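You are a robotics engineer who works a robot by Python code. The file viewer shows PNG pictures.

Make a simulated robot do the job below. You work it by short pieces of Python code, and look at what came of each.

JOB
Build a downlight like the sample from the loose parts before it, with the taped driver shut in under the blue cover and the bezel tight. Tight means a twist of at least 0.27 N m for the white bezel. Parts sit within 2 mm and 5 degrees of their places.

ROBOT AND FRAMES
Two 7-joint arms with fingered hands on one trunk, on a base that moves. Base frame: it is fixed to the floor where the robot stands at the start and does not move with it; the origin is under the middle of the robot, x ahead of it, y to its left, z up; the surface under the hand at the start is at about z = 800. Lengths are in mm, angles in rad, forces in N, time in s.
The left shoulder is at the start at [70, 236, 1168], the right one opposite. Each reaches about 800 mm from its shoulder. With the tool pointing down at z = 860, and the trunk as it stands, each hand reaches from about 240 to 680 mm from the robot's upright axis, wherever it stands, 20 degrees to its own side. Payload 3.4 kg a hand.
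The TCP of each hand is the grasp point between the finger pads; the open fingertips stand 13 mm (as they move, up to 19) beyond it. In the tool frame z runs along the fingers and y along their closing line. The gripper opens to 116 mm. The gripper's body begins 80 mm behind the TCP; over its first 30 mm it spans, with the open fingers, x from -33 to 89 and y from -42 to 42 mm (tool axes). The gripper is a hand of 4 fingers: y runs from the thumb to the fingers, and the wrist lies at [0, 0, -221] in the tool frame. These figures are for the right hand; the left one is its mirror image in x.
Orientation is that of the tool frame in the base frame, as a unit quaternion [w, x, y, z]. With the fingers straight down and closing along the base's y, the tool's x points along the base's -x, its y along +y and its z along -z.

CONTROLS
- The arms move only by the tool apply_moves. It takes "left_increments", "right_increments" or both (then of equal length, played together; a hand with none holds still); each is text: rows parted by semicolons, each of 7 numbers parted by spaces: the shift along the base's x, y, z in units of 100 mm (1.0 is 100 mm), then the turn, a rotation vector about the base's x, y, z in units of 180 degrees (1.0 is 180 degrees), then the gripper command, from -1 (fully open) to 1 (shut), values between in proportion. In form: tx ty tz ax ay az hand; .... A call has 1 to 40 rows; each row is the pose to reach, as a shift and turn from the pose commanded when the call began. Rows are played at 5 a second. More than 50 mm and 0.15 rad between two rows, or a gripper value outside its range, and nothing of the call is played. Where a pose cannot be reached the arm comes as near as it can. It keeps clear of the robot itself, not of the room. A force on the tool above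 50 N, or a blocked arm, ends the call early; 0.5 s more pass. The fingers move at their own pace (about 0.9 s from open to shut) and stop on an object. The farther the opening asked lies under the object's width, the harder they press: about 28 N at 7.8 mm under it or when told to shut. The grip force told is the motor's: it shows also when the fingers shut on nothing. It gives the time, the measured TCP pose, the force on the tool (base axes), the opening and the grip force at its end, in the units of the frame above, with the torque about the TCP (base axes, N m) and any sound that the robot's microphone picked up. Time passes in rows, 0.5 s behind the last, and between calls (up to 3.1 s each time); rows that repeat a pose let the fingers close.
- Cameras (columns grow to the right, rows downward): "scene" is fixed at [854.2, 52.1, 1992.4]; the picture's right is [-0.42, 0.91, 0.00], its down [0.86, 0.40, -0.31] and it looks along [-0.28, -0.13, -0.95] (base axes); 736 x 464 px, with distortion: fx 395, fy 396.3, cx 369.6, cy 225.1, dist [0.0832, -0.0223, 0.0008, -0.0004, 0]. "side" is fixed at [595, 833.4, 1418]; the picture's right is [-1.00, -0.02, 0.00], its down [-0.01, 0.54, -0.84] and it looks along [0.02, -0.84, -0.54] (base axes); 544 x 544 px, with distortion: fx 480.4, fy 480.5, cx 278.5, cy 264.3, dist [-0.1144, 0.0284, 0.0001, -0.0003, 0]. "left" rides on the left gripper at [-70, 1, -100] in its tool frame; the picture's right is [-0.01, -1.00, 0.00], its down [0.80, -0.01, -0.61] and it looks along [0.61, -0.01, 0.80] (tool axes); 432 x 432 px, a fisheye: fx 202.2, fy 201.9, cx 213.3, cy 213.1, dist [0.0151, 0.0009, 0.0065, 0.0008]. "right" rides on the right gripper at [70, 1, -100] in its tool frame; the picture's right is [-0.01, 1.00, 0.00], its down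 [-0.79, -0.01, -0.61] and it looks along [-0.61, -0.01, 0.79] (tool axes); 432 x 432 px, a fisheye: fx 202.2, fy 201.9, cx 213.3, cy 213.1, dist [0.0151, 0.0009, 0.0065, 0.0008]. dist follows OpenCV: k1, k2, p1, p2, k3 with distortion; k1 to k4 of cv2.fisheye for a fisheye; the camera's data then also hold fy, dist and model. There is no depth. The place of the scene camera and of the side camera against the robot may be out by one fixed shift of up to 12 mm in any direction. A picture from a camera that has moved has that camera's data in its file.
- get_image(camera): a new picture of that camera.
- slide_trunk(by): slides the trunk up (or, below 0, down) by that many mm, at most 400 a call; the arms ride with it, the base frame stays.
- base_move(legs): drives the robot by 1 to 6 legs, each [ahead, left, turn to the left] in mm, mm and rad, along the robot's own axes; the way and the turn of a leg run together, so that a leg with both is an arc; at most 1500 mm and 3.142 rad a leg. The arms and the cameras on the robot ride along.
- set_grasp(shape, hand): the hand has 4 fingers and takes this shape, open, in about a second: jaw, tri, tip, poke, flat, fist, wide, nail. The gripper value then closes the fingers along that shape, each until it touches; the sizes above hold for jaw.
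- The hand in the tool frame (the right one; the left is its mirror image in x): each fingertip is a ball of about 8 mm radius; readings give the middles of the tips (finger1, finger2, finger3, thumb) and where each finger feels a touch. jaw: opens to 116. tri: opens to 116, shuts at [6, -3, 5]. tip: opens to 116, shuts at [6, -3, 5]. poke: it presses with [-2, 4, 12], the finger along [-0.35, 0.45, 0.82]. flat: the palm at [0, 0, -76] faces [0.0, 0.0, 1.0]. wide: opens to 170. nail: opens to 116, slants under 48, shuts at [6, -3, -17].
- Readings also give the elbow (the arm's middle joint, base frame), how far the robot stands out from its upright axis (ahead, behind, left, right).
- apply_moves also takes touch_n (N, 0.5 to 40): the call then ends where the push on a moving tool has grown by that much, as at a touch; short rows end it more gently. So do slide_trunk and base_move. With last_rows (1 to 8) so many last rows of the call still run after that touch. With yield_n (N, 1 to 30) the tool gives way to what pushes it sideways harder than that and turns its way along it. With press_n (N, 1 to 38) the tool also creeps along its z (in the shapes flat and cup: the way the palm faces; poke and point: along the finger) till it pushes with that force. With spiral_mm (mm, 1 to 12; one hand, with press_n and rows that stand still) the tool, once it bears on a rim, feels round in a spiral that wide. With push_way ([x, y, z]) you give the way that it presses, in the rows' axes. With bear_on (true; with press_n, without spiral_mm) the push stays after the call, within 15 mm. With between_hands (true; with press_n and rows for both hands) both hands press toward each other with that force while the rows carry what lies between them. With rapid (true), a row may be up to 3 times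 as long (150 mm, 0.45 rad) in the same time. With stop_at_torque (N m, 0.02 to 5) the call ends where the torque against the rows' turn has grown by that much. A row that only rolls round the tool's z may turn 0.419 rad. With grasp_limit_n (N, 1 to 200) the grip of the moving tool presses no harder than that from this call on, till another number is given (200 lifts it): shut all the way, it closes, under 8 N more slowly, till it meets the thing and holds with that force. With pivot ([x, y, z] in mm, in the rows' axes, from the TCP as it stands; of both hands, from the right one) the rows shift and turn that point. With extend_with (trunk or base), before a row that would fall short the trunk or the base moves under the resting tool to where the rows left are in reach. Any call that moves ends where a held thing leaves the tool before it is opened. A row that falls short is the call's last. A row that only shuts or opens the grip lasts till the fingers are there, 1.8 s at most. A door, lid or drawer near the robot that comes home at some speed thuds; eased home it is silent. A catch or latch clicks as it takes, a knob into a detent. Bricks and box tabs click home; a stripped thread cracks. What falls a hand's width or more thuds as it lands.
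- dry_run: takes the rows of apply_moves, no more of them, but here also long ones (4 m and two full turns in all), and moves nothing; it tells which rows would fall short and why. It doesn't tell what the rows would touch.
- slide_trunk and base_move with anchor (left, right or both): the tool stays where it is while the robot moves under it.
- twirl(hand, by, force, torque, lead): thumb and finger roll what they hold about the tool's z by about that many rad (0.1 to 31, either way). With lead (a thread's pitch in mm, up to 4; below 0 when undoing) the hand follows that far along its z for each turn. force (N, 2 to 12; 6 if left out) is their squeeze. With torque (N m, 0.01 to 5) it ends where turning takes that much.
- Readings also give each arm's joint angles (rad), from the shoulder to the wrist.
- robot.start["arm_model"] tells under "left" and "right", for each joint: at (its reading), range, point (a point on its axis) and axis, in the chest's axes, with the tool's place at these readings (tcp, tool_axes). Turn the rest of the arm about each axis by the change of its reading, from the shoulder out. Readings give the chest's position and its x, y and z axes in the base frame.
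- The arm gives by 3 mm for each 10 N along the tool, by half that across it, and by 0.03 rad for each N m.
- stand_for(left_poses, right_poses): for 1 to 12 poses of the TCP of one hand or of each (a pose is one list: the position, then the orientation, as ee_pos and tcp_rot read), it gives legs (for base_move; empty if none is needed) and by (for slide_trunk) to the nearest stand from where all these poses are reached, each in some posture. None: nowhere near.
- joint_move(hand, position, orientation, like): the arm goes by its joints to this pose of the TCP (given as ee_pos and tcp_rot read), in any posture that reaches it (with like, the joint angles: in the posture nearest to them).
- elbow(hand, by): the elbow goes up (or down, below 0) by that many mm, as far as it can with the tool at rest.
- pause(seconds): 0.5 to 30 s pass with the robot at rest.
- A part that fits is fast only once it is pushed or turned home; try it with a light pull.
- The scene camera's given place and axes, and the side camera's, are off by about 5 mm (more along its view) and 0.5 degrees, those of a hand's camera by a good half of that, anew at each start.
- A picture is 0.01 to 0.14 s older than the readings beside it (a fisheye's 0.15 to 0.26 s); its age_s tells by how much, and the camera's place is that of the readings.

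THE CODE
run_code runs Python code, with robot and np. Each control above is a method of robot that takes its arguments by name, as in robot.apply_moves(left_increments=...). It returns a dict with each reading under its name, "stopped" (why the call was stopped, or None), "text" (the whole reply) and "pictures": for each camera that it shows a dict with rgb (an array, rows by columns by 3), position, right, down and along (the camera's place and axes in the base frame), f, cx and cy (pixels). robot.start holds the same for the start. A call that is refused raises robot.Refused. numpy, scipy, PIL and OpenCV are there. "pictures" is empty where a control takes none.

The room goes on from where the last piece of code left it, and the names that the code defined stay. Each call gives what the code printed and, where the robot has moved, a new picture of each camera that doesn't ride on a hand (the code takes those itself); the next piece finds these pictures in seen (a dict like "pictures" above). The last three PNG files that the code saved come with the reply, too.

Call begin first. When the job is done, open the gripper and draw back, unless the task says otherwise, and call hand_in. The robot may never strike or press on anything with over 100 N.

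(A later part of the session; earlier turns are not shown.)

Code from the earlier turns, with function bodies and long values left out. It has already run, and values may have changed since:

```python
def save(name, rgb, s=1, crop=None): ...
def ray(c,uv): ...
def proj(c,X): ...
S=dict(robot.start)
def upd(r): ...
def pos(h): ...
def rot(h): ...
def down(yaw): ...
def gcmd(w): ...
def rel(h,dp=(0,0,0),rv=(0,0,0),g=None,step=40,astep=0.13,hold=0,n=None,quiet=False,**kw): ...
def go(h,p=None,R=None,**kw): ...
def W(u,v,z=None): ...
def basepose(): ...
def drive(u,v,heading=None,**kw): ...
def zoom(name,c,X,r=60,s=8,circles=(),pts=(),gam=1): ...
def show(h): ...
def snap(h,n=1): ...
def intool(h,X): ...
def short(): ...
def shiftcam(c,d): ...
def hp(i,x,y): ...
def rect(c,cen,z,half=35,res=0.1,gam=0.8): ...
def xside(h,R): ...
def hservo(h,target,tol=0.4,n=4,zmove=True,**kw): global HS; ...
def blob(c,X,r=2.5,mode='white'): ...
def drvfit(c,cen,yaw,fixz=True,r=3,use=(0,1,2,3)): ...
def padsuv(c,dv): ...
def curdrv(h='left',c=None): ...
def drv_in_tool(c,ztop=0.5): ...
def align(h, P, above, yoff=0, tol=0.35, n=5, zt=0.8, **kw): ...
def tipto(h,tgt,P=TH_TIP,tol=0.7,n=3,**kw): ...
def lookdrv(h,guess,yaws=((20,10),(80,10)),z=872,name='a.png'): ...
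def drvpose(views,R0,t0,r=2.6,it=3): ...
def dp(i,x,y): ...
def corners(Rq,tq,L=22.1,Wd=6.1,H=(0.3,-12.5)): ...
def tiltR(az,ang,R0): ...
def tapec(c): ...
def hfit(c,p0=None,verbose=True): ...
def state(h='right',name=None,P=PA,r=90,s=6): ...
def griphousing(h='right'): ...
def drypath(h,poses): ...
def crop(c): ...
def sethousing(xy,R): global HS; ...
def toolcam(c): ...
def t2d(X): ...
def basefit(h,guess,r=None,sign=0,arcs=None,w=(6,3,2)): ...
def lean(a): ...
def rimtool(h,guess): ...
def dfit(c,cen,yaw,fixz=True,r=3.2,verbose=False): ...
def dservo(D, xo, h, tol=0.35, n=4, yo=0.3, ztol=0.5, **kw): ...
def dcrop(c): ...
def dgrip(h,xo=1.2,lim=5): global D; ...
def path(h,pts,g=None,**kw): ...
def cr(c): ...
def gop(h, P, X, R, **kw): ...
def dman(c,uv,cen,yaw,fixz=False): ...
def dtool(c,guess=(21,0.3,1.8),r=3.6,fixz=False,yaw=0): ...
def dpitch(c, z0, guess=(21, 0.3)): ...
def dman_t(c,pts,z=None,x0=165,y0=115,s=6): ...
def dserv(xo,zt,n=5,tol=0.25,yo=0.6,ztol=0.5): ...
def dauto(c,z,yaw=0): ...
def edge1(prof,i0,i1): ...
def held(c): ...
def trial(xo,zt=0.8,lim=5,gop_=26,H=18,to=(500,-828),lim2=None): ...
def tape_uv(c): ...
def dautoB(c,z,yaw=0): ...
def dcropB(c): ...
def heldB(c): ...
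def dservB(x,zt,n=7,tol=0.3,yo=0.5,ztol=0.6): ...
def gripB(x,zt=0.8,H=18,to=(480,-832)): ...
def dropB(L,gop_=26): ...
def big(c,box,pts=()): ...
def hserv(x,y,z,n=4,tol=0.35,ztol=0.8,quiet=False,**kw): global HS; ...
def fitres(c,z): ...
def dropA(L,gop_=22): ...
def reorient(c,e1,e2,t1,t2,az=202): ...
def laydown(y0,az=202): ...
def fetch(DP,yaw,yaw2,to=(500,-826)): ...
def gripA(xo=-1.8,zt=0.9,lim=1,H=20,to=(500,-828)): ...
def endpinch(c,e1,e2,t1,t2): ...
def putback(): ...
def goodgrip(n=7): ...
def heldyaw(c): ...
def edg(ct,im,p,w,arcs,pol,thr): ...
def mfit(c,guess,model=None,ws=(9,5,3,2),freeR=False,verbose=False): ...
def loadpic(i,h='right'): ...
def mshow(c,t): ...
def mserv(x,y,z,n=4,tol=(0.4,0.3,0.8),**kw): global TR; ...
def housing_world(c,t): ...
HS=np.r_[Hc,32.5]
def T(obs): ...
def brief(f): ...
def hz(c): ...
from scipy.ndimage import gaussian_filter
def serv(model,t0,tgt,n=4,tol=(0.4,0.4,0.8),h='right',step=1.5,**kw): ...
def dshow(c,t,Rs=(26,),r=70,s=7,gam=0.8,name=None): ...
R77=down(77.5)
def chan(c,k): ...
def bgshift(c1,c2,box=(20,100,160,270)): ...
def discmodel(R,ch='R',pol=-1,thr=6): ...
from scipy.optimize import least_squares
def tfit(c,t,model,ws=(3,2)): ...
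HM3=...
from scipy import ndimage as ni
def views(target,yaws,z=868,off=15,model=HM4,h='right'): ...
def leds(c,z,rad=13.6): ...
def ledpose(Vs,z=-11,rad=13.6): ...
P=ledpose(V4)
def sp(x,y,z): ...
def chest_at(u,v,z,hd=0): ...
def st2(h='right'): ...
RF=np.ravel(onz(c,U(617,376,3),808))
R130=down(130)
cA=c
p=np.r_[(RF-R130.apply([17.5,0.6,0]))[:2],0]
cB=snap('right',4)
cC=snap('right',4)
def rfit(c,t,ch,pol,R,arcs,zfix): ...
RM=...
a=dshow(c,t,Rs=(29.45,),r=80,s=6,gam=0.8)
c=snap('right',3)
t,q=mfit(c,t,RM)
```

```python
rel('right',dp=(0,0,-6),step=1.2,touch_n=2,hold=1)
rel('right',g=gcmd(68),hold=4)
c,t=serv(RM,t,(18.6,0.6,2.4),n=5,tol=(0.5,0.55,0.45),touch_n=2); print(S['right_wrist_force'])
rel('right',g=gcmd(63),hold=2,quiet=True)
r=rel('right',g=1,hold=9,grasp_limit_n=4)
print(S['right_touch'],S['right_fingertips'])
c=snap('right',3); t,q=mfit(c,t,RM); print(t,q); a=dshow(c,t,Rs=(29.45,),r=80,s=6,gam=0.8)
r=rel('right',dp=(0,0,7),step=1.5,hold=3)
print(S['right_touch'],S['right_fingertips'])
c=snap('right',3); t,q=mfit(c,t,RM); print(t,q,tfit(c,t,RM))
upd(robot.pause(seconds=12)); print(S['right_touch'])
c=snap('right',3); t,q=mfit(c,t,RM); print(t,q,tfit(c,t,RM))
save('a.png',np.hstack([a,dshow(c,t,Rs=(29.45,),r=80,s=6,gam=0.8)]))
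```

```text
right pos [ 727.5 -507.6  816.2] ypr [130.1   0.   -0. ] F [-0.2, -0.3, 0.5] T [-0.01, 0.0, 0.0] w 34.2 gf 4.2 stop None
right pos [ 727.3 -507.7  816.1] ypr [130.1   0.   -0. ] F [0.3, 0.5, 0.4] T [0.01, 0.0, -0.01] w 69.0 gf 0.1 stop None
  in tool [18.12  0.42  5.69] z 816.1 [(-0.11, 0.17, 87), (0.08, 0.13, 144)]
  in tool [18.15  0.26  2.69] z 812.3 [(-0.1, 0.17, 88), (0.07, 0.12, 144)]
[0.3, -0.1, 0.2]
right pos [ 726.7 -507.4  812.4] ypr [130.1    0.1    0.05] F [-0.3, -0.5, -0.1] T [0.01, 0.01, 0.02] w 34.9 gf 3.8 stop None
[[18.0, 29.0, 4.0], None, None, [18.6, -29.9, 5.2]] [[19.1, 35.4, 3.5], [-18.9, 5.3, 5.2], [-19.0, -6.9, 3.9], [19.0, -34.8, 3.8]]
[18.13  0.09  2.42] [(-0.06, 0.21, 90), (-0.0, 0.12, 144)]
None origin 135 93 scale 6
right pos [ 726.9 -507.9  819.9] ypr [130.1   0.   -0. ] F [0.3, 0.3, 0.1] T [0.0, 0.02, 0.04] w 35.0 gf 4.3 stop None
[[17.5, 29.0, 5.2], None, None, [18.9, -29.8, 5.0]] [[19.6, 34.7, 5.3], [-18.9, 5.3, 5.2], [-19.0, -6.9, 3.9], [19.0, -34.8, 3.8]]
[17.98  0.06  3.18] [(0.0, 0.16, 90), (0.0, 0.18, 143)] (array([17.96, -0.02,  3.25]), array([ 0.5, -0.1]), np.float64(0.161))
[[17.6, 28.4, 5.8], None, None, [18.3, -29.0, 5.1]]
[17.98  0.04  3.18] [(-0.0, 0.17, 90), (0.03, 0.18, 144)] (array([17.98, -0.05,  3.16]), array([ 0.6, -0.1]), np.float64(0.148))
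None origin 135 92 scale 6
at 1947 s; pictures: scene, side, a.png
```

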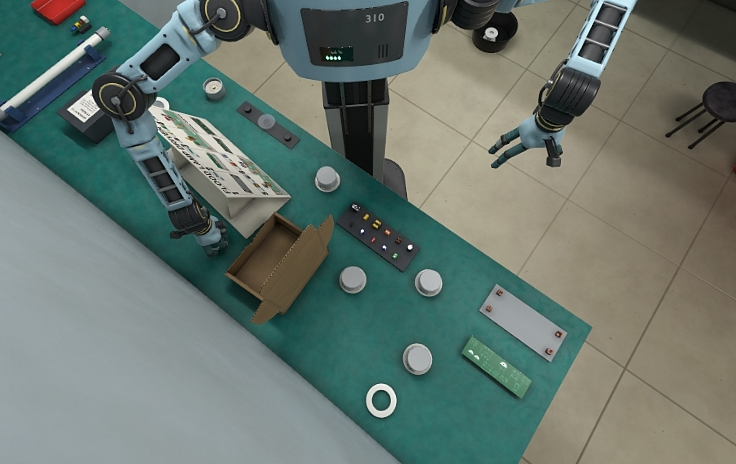

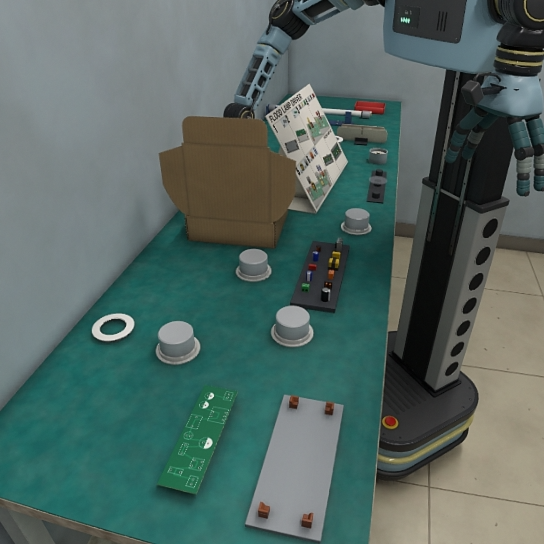

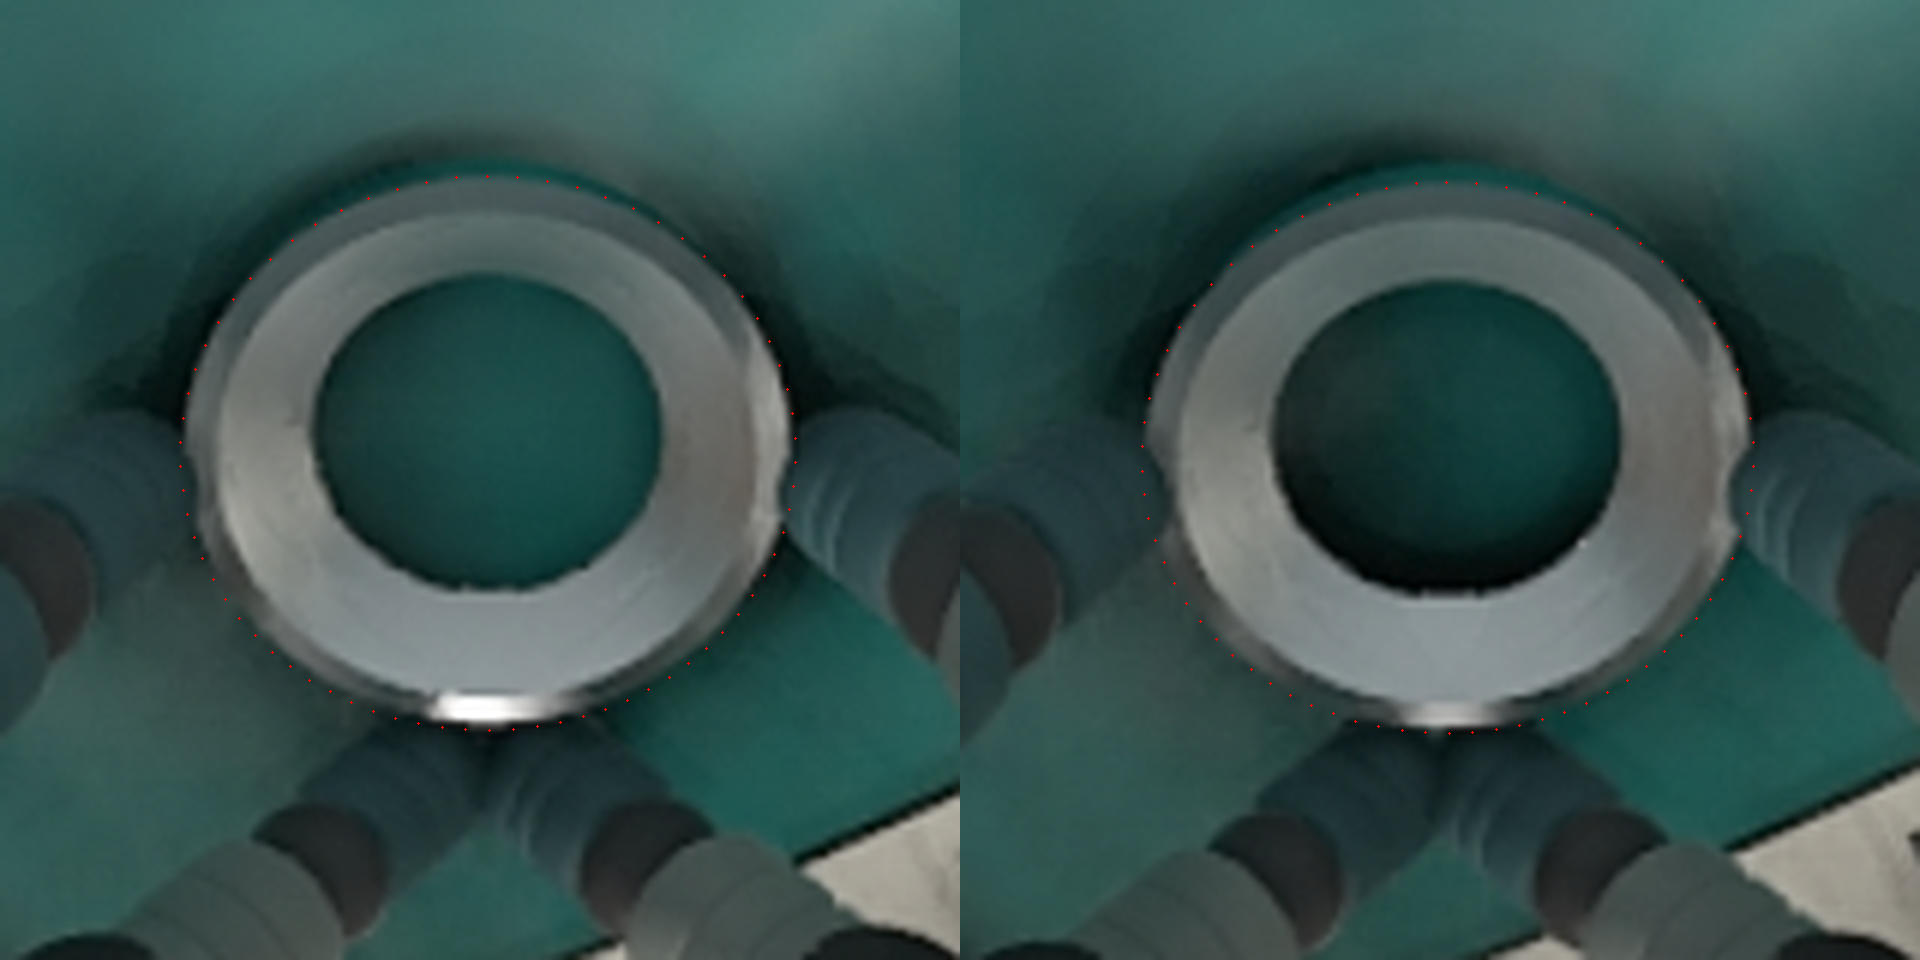

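```python
TRF=t.copy()
p=pos('right').copy()
for z in (860,930,1000,1080,1150):
    tgt=np.r_[p[:2],z] if z<900 else W(828,-348,z)
    r=go('right',tgt,R130,step=12,quiet=True); st2()
    if r['stopped']: print(r['stopped']); break
c=snap('right',2); print(mfit(c,TRF,RM),S['right_touch'])
go('right',W(790,-260,1205),R130,step=15); st2()
go('right',W(735,-160,1205),R130,step=15); st2()
c=snap('right',2); print(mfit(c,TRF,RM),S['right_touch']); save('a.png',c['rgb'],2)
```

```text
TCP [ 818. -343.] 860.9 elbow [ 702. -501.] 1317.8 {'lid': 290, 'sheet': 101} [ 0.75  1.29 -1.64  1.51 -1.81  0.71  0.16] chest 1395.8
   TCP [ 827. -349.] 928.6 elbow [ 690. -527.] 1357.7 {'lid': 292, 'sheet': 111} [ 0.83  1.46 -1.57  1.7  -1.78  0.85  0.13] chest 1395.8
   TCP [ 828. -347.] 1000.6 elbow [ 671. -553.] 1388.8 {'lid': 291, 'sheet': 112} [ 0.9   1.62 -1.47  1.87 -1.73  1.01  0.12] chest 1395.8
   TCP [ 831. -347.] 1082.1 elbow [ 650. -571.] 1409.5 {'lid': 291, 'sheet': 114} [ 0.99  1.76 -1.34  1.99 -1.61  1.21  0.08] chest 1391.1
   TCP [ 827. -349.] 1148.6 elbow [ 634. -579.] 1422.4 {'lid': 294, 'sheet': 139} [ 1.06  1.83 -1.2   2.06 -1.52  1.4   0.07] chest 1391.1
(array([17.82,  0.04,  3.38]), [(-0.12, 0.22, 56), (0.16, 0.17, 42)]) [[18.5, 28.5, 5.0], None, None, [19.3, -28.8, 5.5]]
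right pos [ 718.  -419.2 1205.5] ypr [130.05   0.06   0.15] F [-0.3, 0.3, 0.3] T [-0.01, 0.01, 0.01] w 35.2 gf 4.4 stop None
   TCP [ 790. -259.] 1205.5 elbow [ 681. -544.] 1395.3 {'lid': 219, 'sheet': 160} [ 1.13  1.58 -1.01  2.14 -1.5   1.67  0.39] chest 1391.1
right pos [ 682.4 -309.8 1203.4] ypr [130.1    0.15  -0.06] F [-0.2, -1.1, -0.2] T [0.0, 0.01, -0.02] w 34.6 gf 3.9 stop None
   TCP [ 732. -160.] 1203.4 elbow [ 732. -457.] 1355.2 {'lid': 133, 'sheet': 190} [ 1.16  1.19 -1.01  2.17 -1.59  1.8   0.75] chest 1391.5
(array([14.48,  1.85, 12.06]), [(0.01, 0.45, 64), (-0.06, 0.14, 48)]) [[18.0, 27.5, 5.6], None, None, [18.9, -29.0, 6.2]]
at 1960 s; pictures: scene, side, a.png
```

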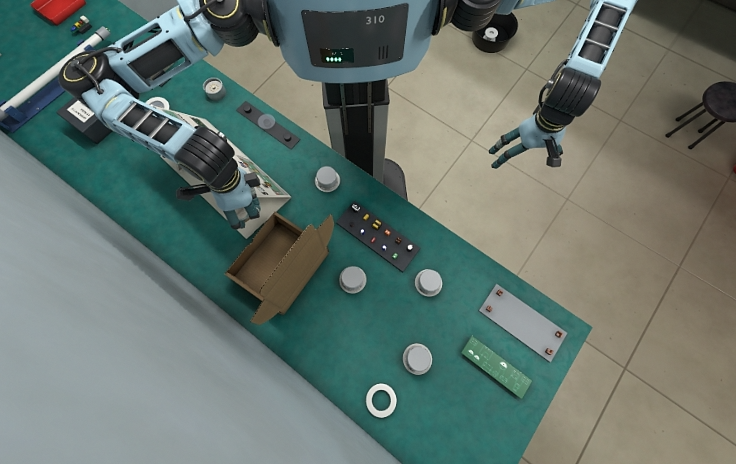

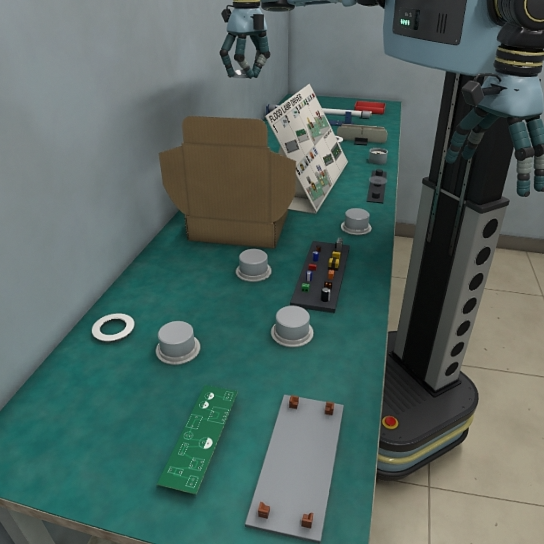

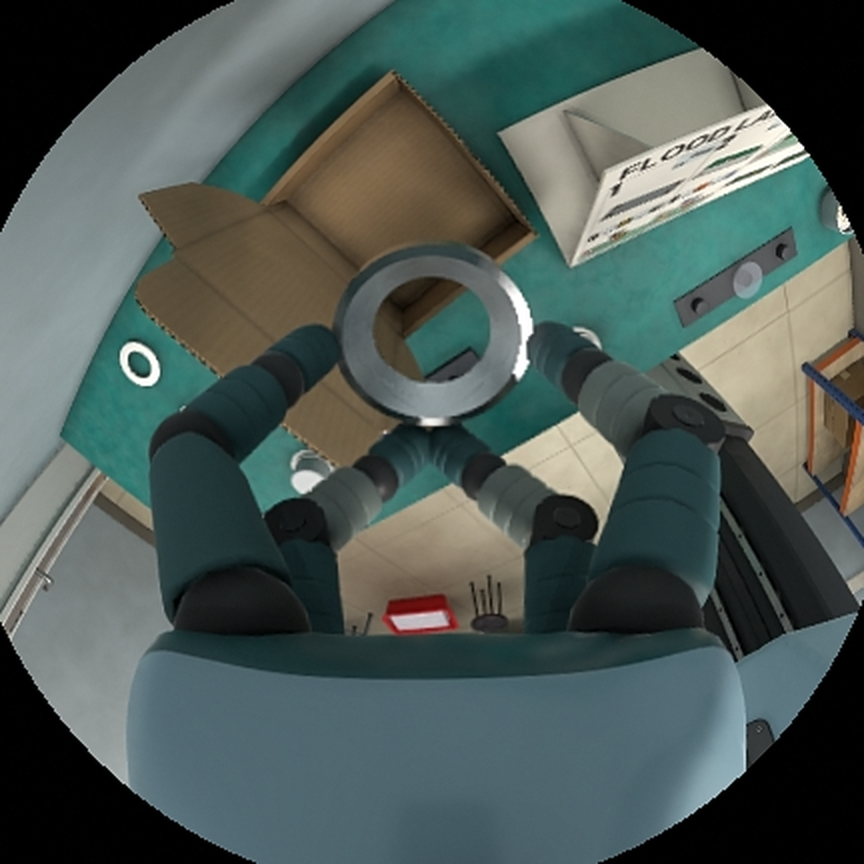

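```python
drive(110,-230,heading=basepose()[2]); print(S['right_touch'])
drive(20,-500); print(S['right_touch']); st2()
c=snap('right',2); save('a.png',c['rgb'],2)
```

```text
base [  63.3  -246.8     0.52] [ 113.63 -228.05] None stands out [462.0, 263.0, 573.0, 553.0]
[[18.7, 27.5, 5.2], None, None, [19.0, -29.3, 6.3]]
base [ -90.1  -487.1    -0.23] [  14.01 -495.16] None stands out [462.0, 263.0, 575.0, 551.0]
[[18.0, 28.2, 5.0], None, None, [18.5, -29.5, 5.9]]
   TCP [ 403. -768.] 1203.9 elbow [ 197. -983.] 1354.3 {'lid': 751, 'sheet': 318} [ 1.16  1.19 -1.01  2.16 -1.59  1.8   0.75] chest 1391.2
at 1967 s; pictures: scene, side, a.png
```

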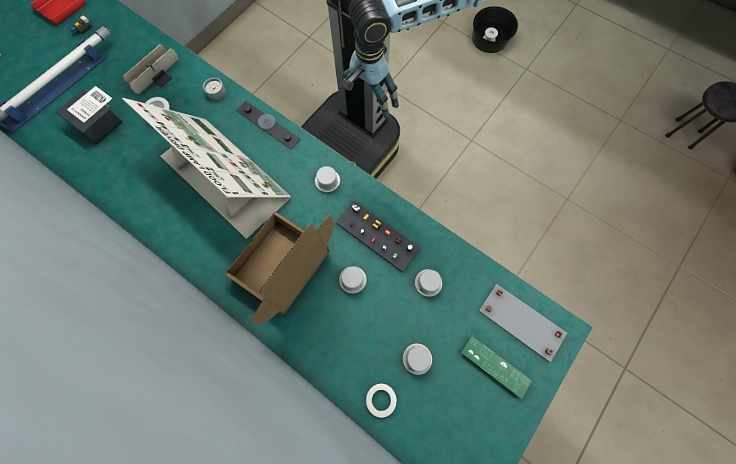

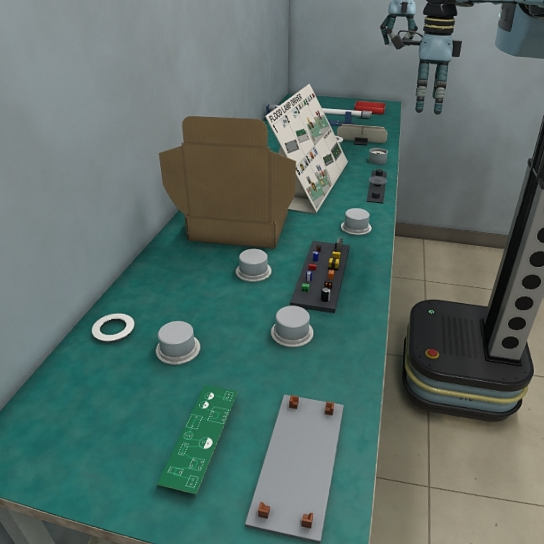

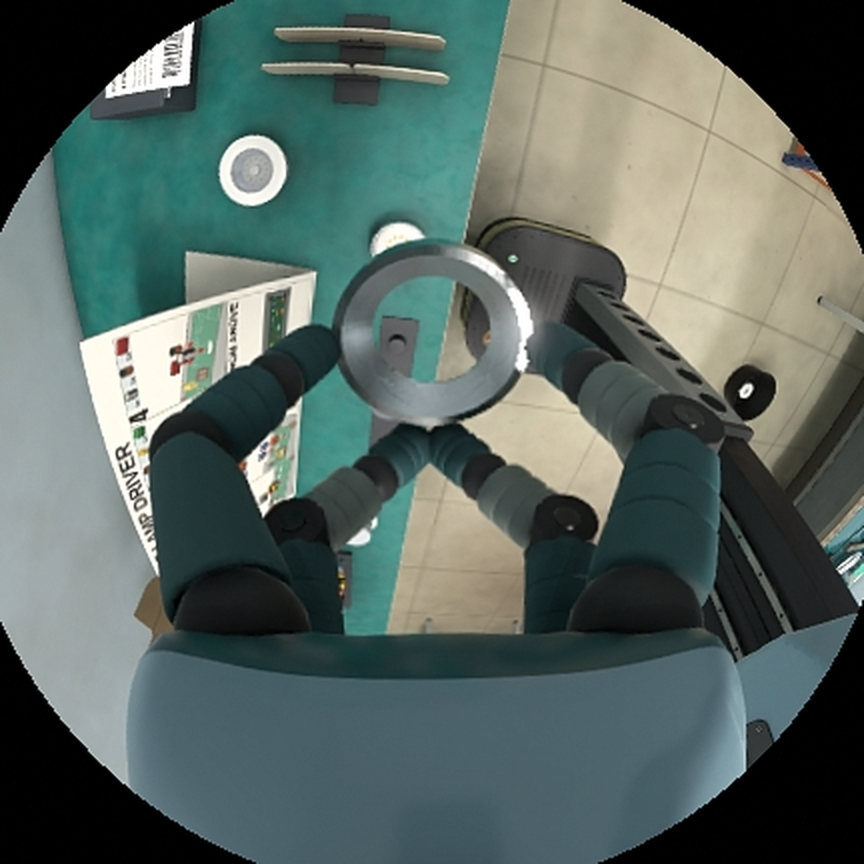

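```python
go('right',W(440,-790,1100),down(77.5),step=15,astep=0.08)
upd(robot.slide_trunk(by=-110))
go('right',W(450,-790,880),R77,step=12,hold=2)
c=snap('right',4); TRF,q=mfit(c,TRF,RM); print(TRF,q,tfit(c,TRF,RM),S['right_touch']); a=dshow(c,TRF,Rs=(29.45,),r=80,s=6,gam=0.8)
go('right',np.r_[(HS[:3]-R77.apply([17.5,0.2,0]))[:2],868],R77,step=10,hold=2)
c=snap('right',3); th,q=mfit(c,intool('right',HS[:3]),HM3); print(th,q)
save('a.png',np.hstack([a,mshow(c,th)]))
```

```text
right pos [ 263.5 -865.6 1100.3] ypr [77.66  0.02 -0.16] F [0.7, -0.4, -0.6] T [0.01, -0.01, 0.02] w 34.5 gf 3.9 stop None
right pos [ 271.4 -867.   877.3] ypr [77.66  0.02 -0.16] F [0.4, 0.5, 0.3] T [-0.01, -0.04, -0.01] w 34.5 gf 4.2 stop None
[18.64 -0.12  1.6 ] [(-0.16, 0.32, 74), (0.06, 0.13, 144)] (array([18.65, -0.49,  1.56]), array([1.9, 0. ]), np.float64(0.137)) [[17.6, 28.0, 4.7], None, None, [19.7, -28.6, 5.4]]
None origin 135 92 scale 6
right pos [ 273.4 -789.2  871.7] ypr [77.34 -0.04  0.32] F [0.3, -0.5, 0.2] T [-0.02, 0.01, 0.01] w 34.5 gf 3.8 stop None
[16.51  2.68 28.93] [(-0.07, 0.25, 35), (-0.05, 0.17, 19), (0.07, 0.1, 21)]
None origin 139 78 scale 6
at 1976 s; pictures: scene, side, a.png
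```

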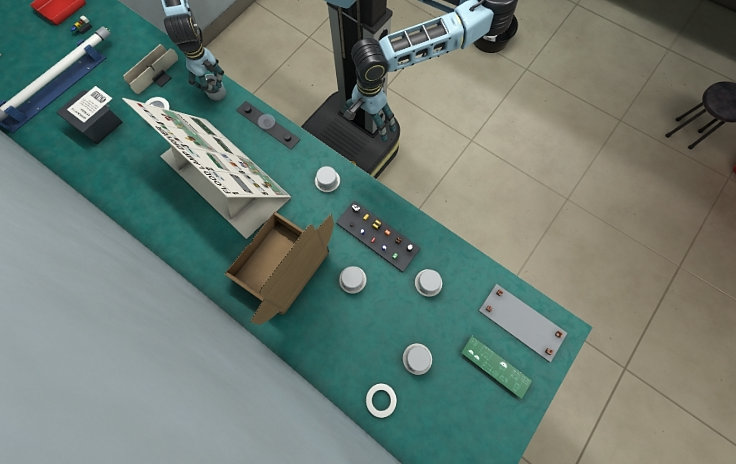

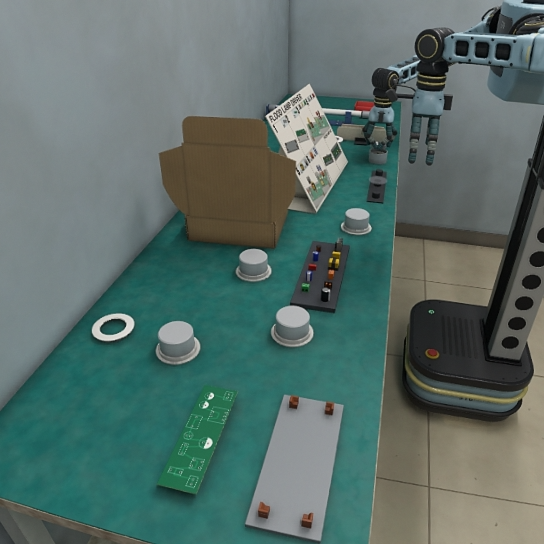

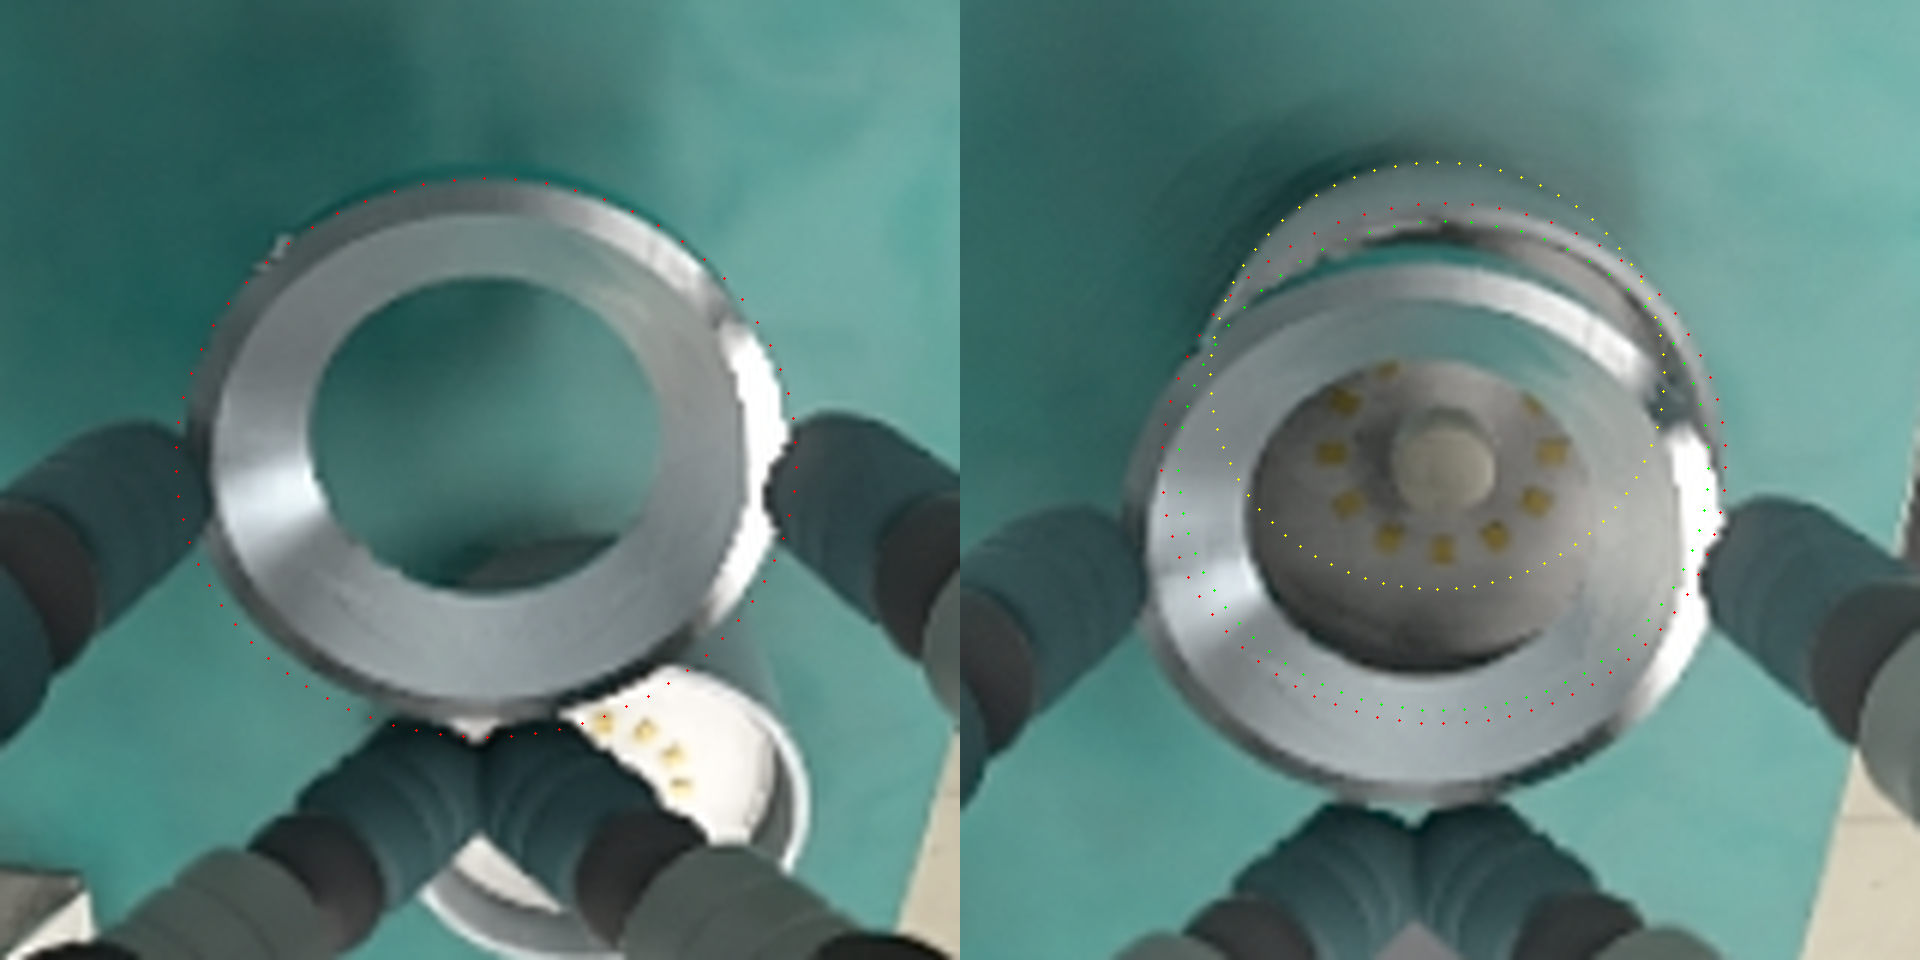

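```python
HM5=[{'dz':0,'R':32.68,'arcs':[(106,135),(225,254)],'ch':'C','pol':1,'thr':4},{'dz':-38.5,'R':32.67,'arcs':[(140,220)],'ch':'C','pol':1,'thr':4},{'dz':0,'R':30.6,'arcs':[(150,210)],'ch':'L','pol':1,'thr':8}]
th,q=mfit(c,th,HM5); print(th,q)
c,th=serv(HM5,th,(17.3,0.2,20),n=4,tol=(0.4,0.35,1.0),touch_n=2)
c=snap('right',4); th,q=mfit(c,th,HM5); print(th,q,'rim z',pos('right')[2]-th[2])
ct=toolcam(c); p=t2d(th); pr=t2d(np.array([17.1,0.0,5.2]))
zoom('a.png',ct,p,r=70,s=10,gam=0.8,circles=[np.r_[p,32.6],np.r_[p,30.6],np.r_[pr,29.6],np.r_[pr-[0,0,10],29.6],np.r_[pr-[0,0,10],17.7]])
```

```text
[16.55  2.56 28.54] [(-0.06, 0.13, 21), (0.08, 0.09, 21), (-0.08, 0.32, 23)]
  in tool [16.58  2.52 28.12] z 871.7 [(-0.05, 0.12, 21), (0.06, 0.15, 22), (-0.04, 0.36, 23)]
  in tool [18.23  1.01 23.58] z 861.4 [(-0.03, 0.1, 22), (0.18, 0.24, 20), (-0.05, 0.21, 19)]
  in tool [18.4  -0.14 20.67] z 858.8 [(0.01, 0.12, 22), (0.03, 0.16, 21), (-0.02, 0.11, 24)]
  in tool [17.16 -0.4  19.18] z 859.0 [(-0.03, 0.18, 20), (0.17, 0.18, 19), (-0.14, 0.14, 17)]
  in tool [16.42  0.31 20.9 ] z 859.1 [(-0.01, 0.2, 22), (0.16, 0.23, 19), (-0.08, 0.13, 14)]
[16.43  0.26 21.02] [(-0.01, 0.12, 22), (0.2, 0.21, 19), (-0.14, 0.14, 14)] rim z 838.077383537584
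a.png origin 145 93 scale 10
at 1981 s; pictures: scene, side, a.png
```

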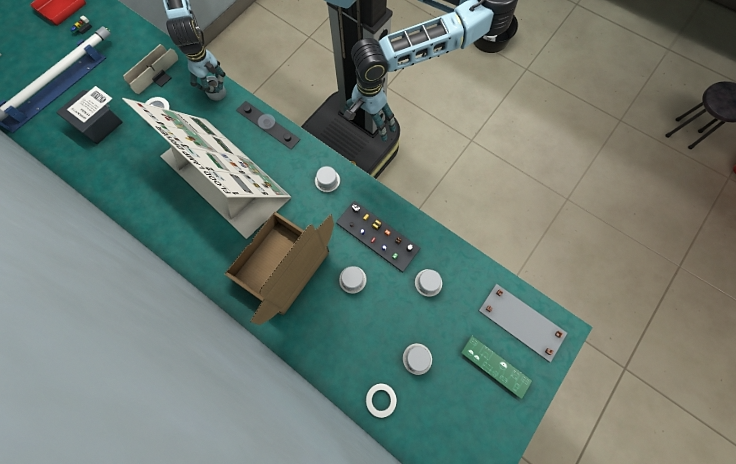

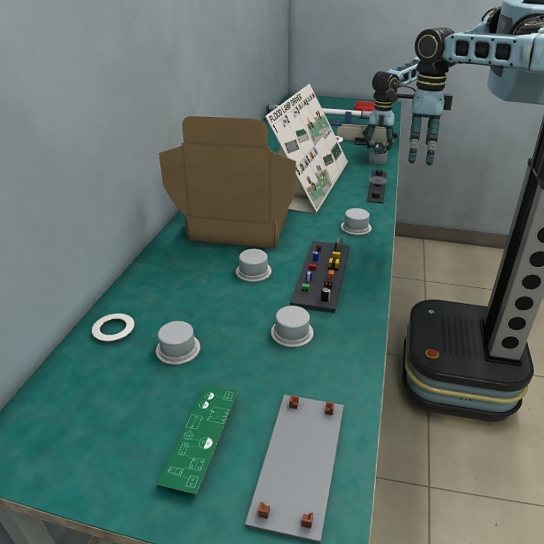

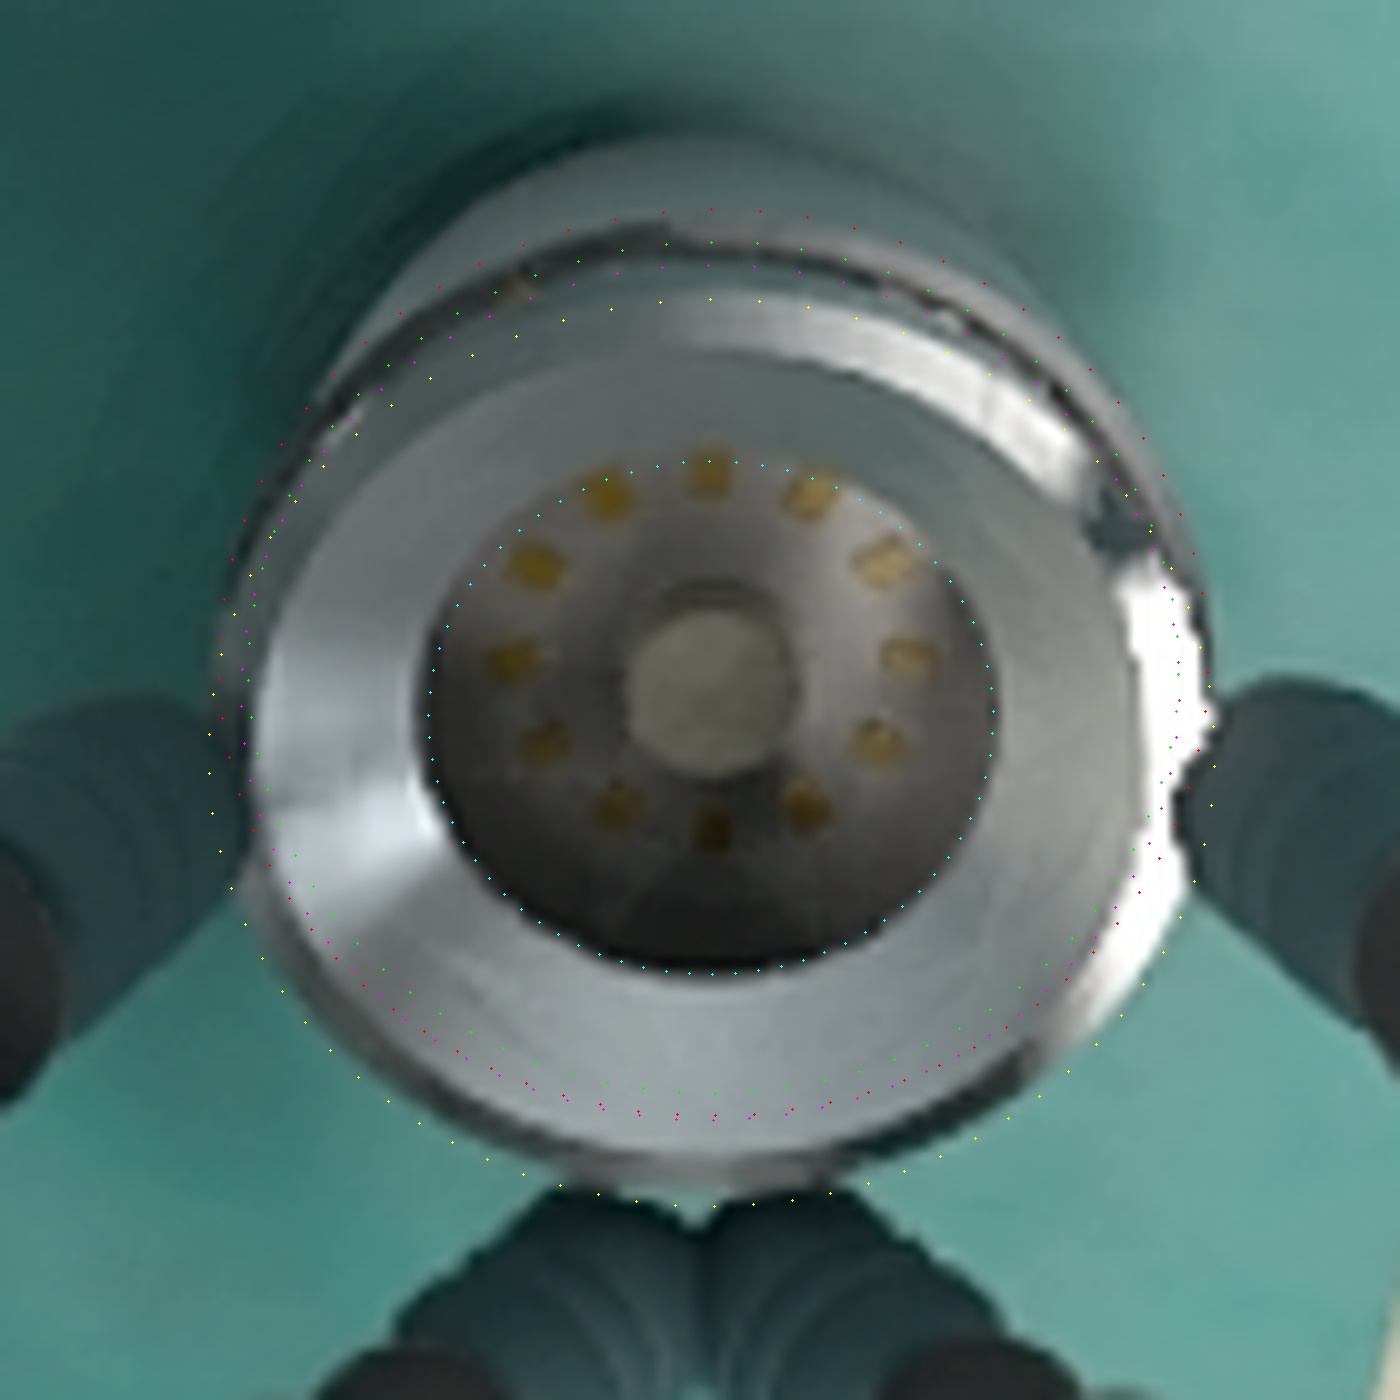

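```python
LEDP=P.copy()   # LED points relative to the rim centre, base axes
def ledfit(c,t):
    a=c['rgb'].astype(float); y=gaussian_filter(((a[...,0]+a[...,1])/2-a[...,2])/(a.mean(2)+25),0.6)
    ct=toolcam(c); Pt=c['tR'].inv().apply(LEDP); t=np.array(t,float)
    for it in range(3):
        uv=proj(ct,t2d(t+Pt)); obs=[]
        for u,v in uv:
            x0,y0=int(round(u)),int(round(v)); w=y[y0-4:y0+5,x0-4:x0+5]; w=np.clip(w-(np.percentile(w,20)+0.45*(w.max()-np.percentile(w,20))),0,None)
            cy,cx=ni.center_of_mass(w); obs.append((x0-4+cx,y0-4+cy))
        obs=np.array(obs)
        r=least_squares(lambda x:(proj(ct,t2d(x+Pt))-obs).ravel(),t,loss='cauchy',f_scale=0.2); t=r.x
    return t,np.median(abs(r.fun)).round(2)
def gserv(fit,t0,tgt,n=4,tol=(0.4,0.4,0.8),h='right',step=1.5,**kw):
    t=np.array(t0,float)
    for i in range(n+1):
        c=snap(h,3); t,q=fit(c,t)
        print('  in tool',t.round(2),'z',pos(h)[2].round(1),q)
        e=t-np.array(tgt)
        if (abs(e)<tol).all() or i==n: break
        if abs(e[2])<tol[2]: e[2]=0
        p0=pos(h).copy()
        r=rel(h,rot(h).apply(e),step=step if np.linalg.norm(e)<10 else 4,hold=2,quiet=True,**kw)
        t=t-rot(h).inv().apply(pos(h)-p0)
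        if r['stopped']: show(h); c=snap(h,3); t,q=fit(c,t); print('  in tool',t.round(2),q); break
    return c,t
print(ledfit(c,th))
c,th=gserv(ledfit,th,(17.8,0.05,17.5),n=5,tol=(0.35,0.3,0.9),touch_n=1.5)
ct=toolcam(c); p=t2d(th); pr=t2d(np.array([17.9,0.0,5.2]))
zoom('a.png',ct,p,r=70,s=9,gam=0.8,circles=[np.r_[p,32.6],np.r_[p,30.6],np.r_[pr,29.3]])
```

```text
(array([16.42,  0.3 , 19.41]), np.float64(0.04))
  in tool [16.45  0.3  19.35] z 859.1 0.05
  in tool [17.85  1.17 19.28] z 857.5 0.1
  in tool [17.67 -0.57 15.82] z 856.0 0.06
  in tool [17.52 -0.5  17.14] z 856.7 0.05
  in tool [17.81  0.57 17.23] z 856.0 0.11
  in tool [17.76  0.47 17.09] z 856.0 0.09
a.png origin 146 93 scale 9
at 1985 s; pictures: scene, side, a.png
```

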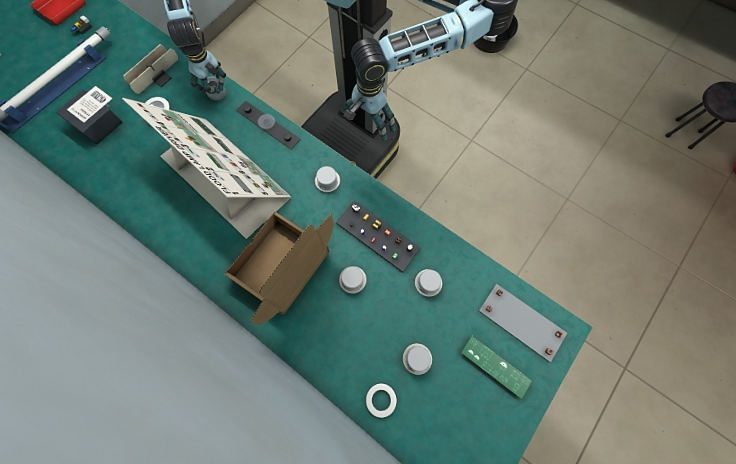

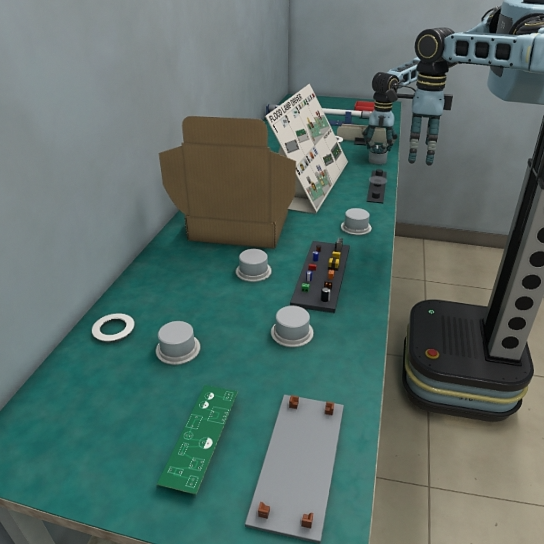

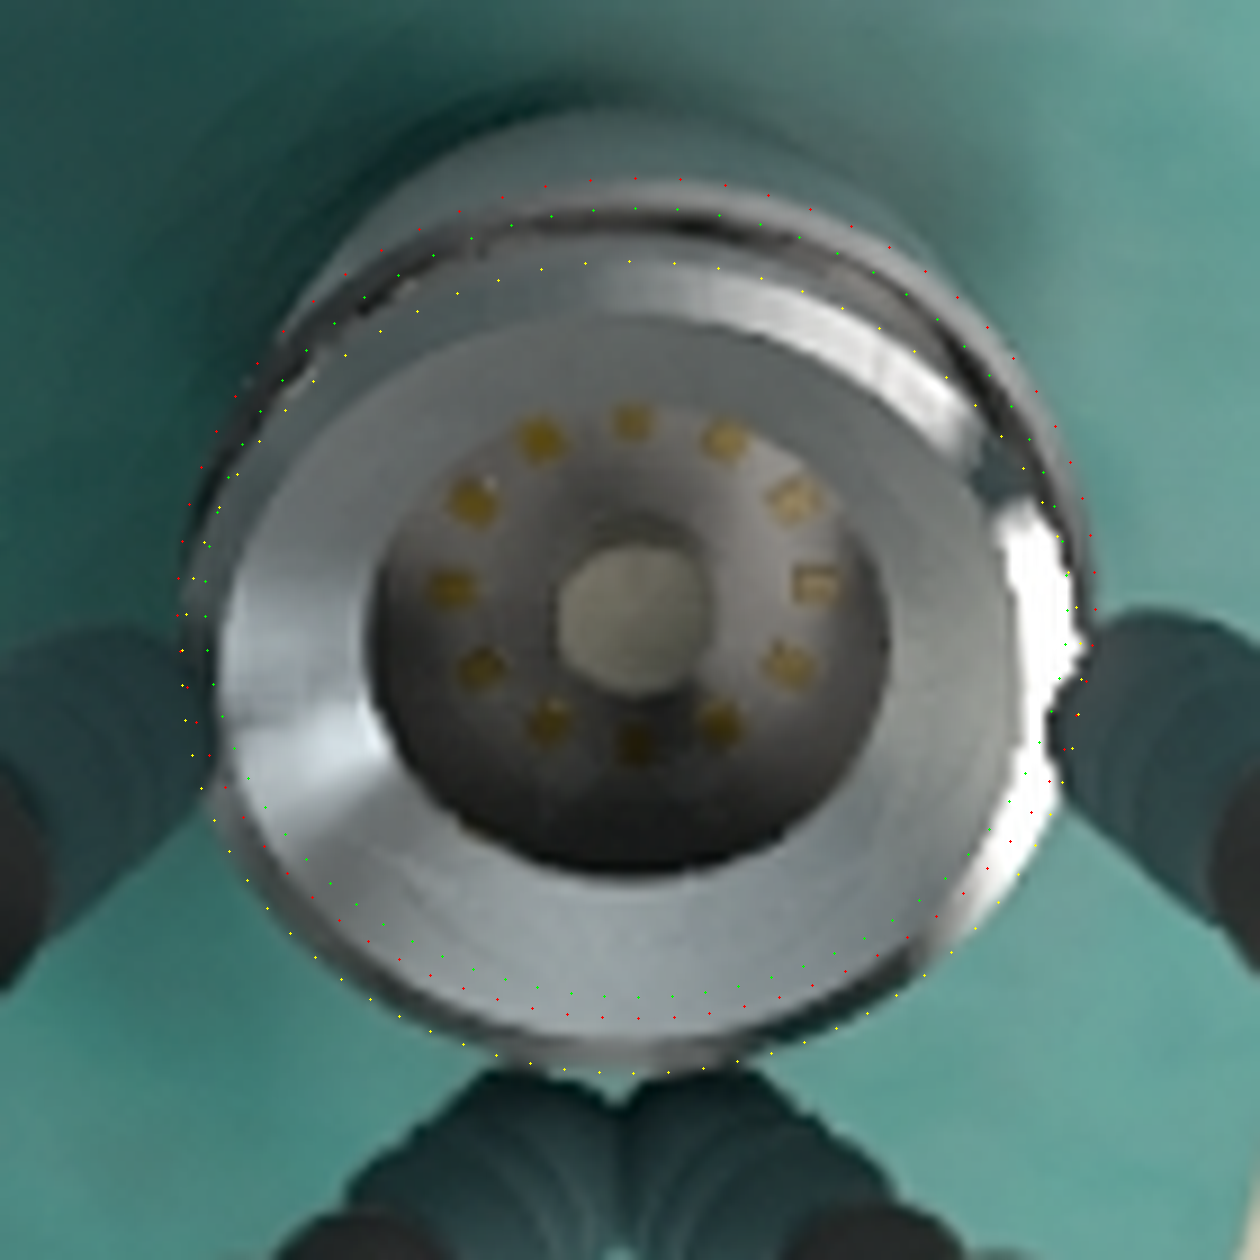

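```python
c,th=gserv(ledfit,th,(17.8,0.05,13.6),n=3,tol=(0.5,0.5,0.7),step=0.8,touch_n=1.5)
print(S['right_wrist_force'],S['right_touch'])
ct=toolcam(c); p=t2d(th)
zoom('a.png',ct,p,r=70,s=9,gam=0.8,circles=[np.r_[p,32.6],np.r_[p,30.6],np.r_[pr,29.3]])
```

```text
in tool [17.79  0.48 17.05] z 856.0 0.09
  in tool [17.57 -0.74 12.31] z 852.5 0.06
  in tool [18.65 -0.34 14.51] z 854.8 0.1
  in tool [17.67  0.31 13.2 ] z 853.2 0.06
[-1.2, 0.9, -0.1] [[18.3, 27.7, 4.6], None, None, [19.0, -28.3, 6.8]]
a.png origin 146 96 scale 9
at 1989 s; pictures: scene, side, a.png
```

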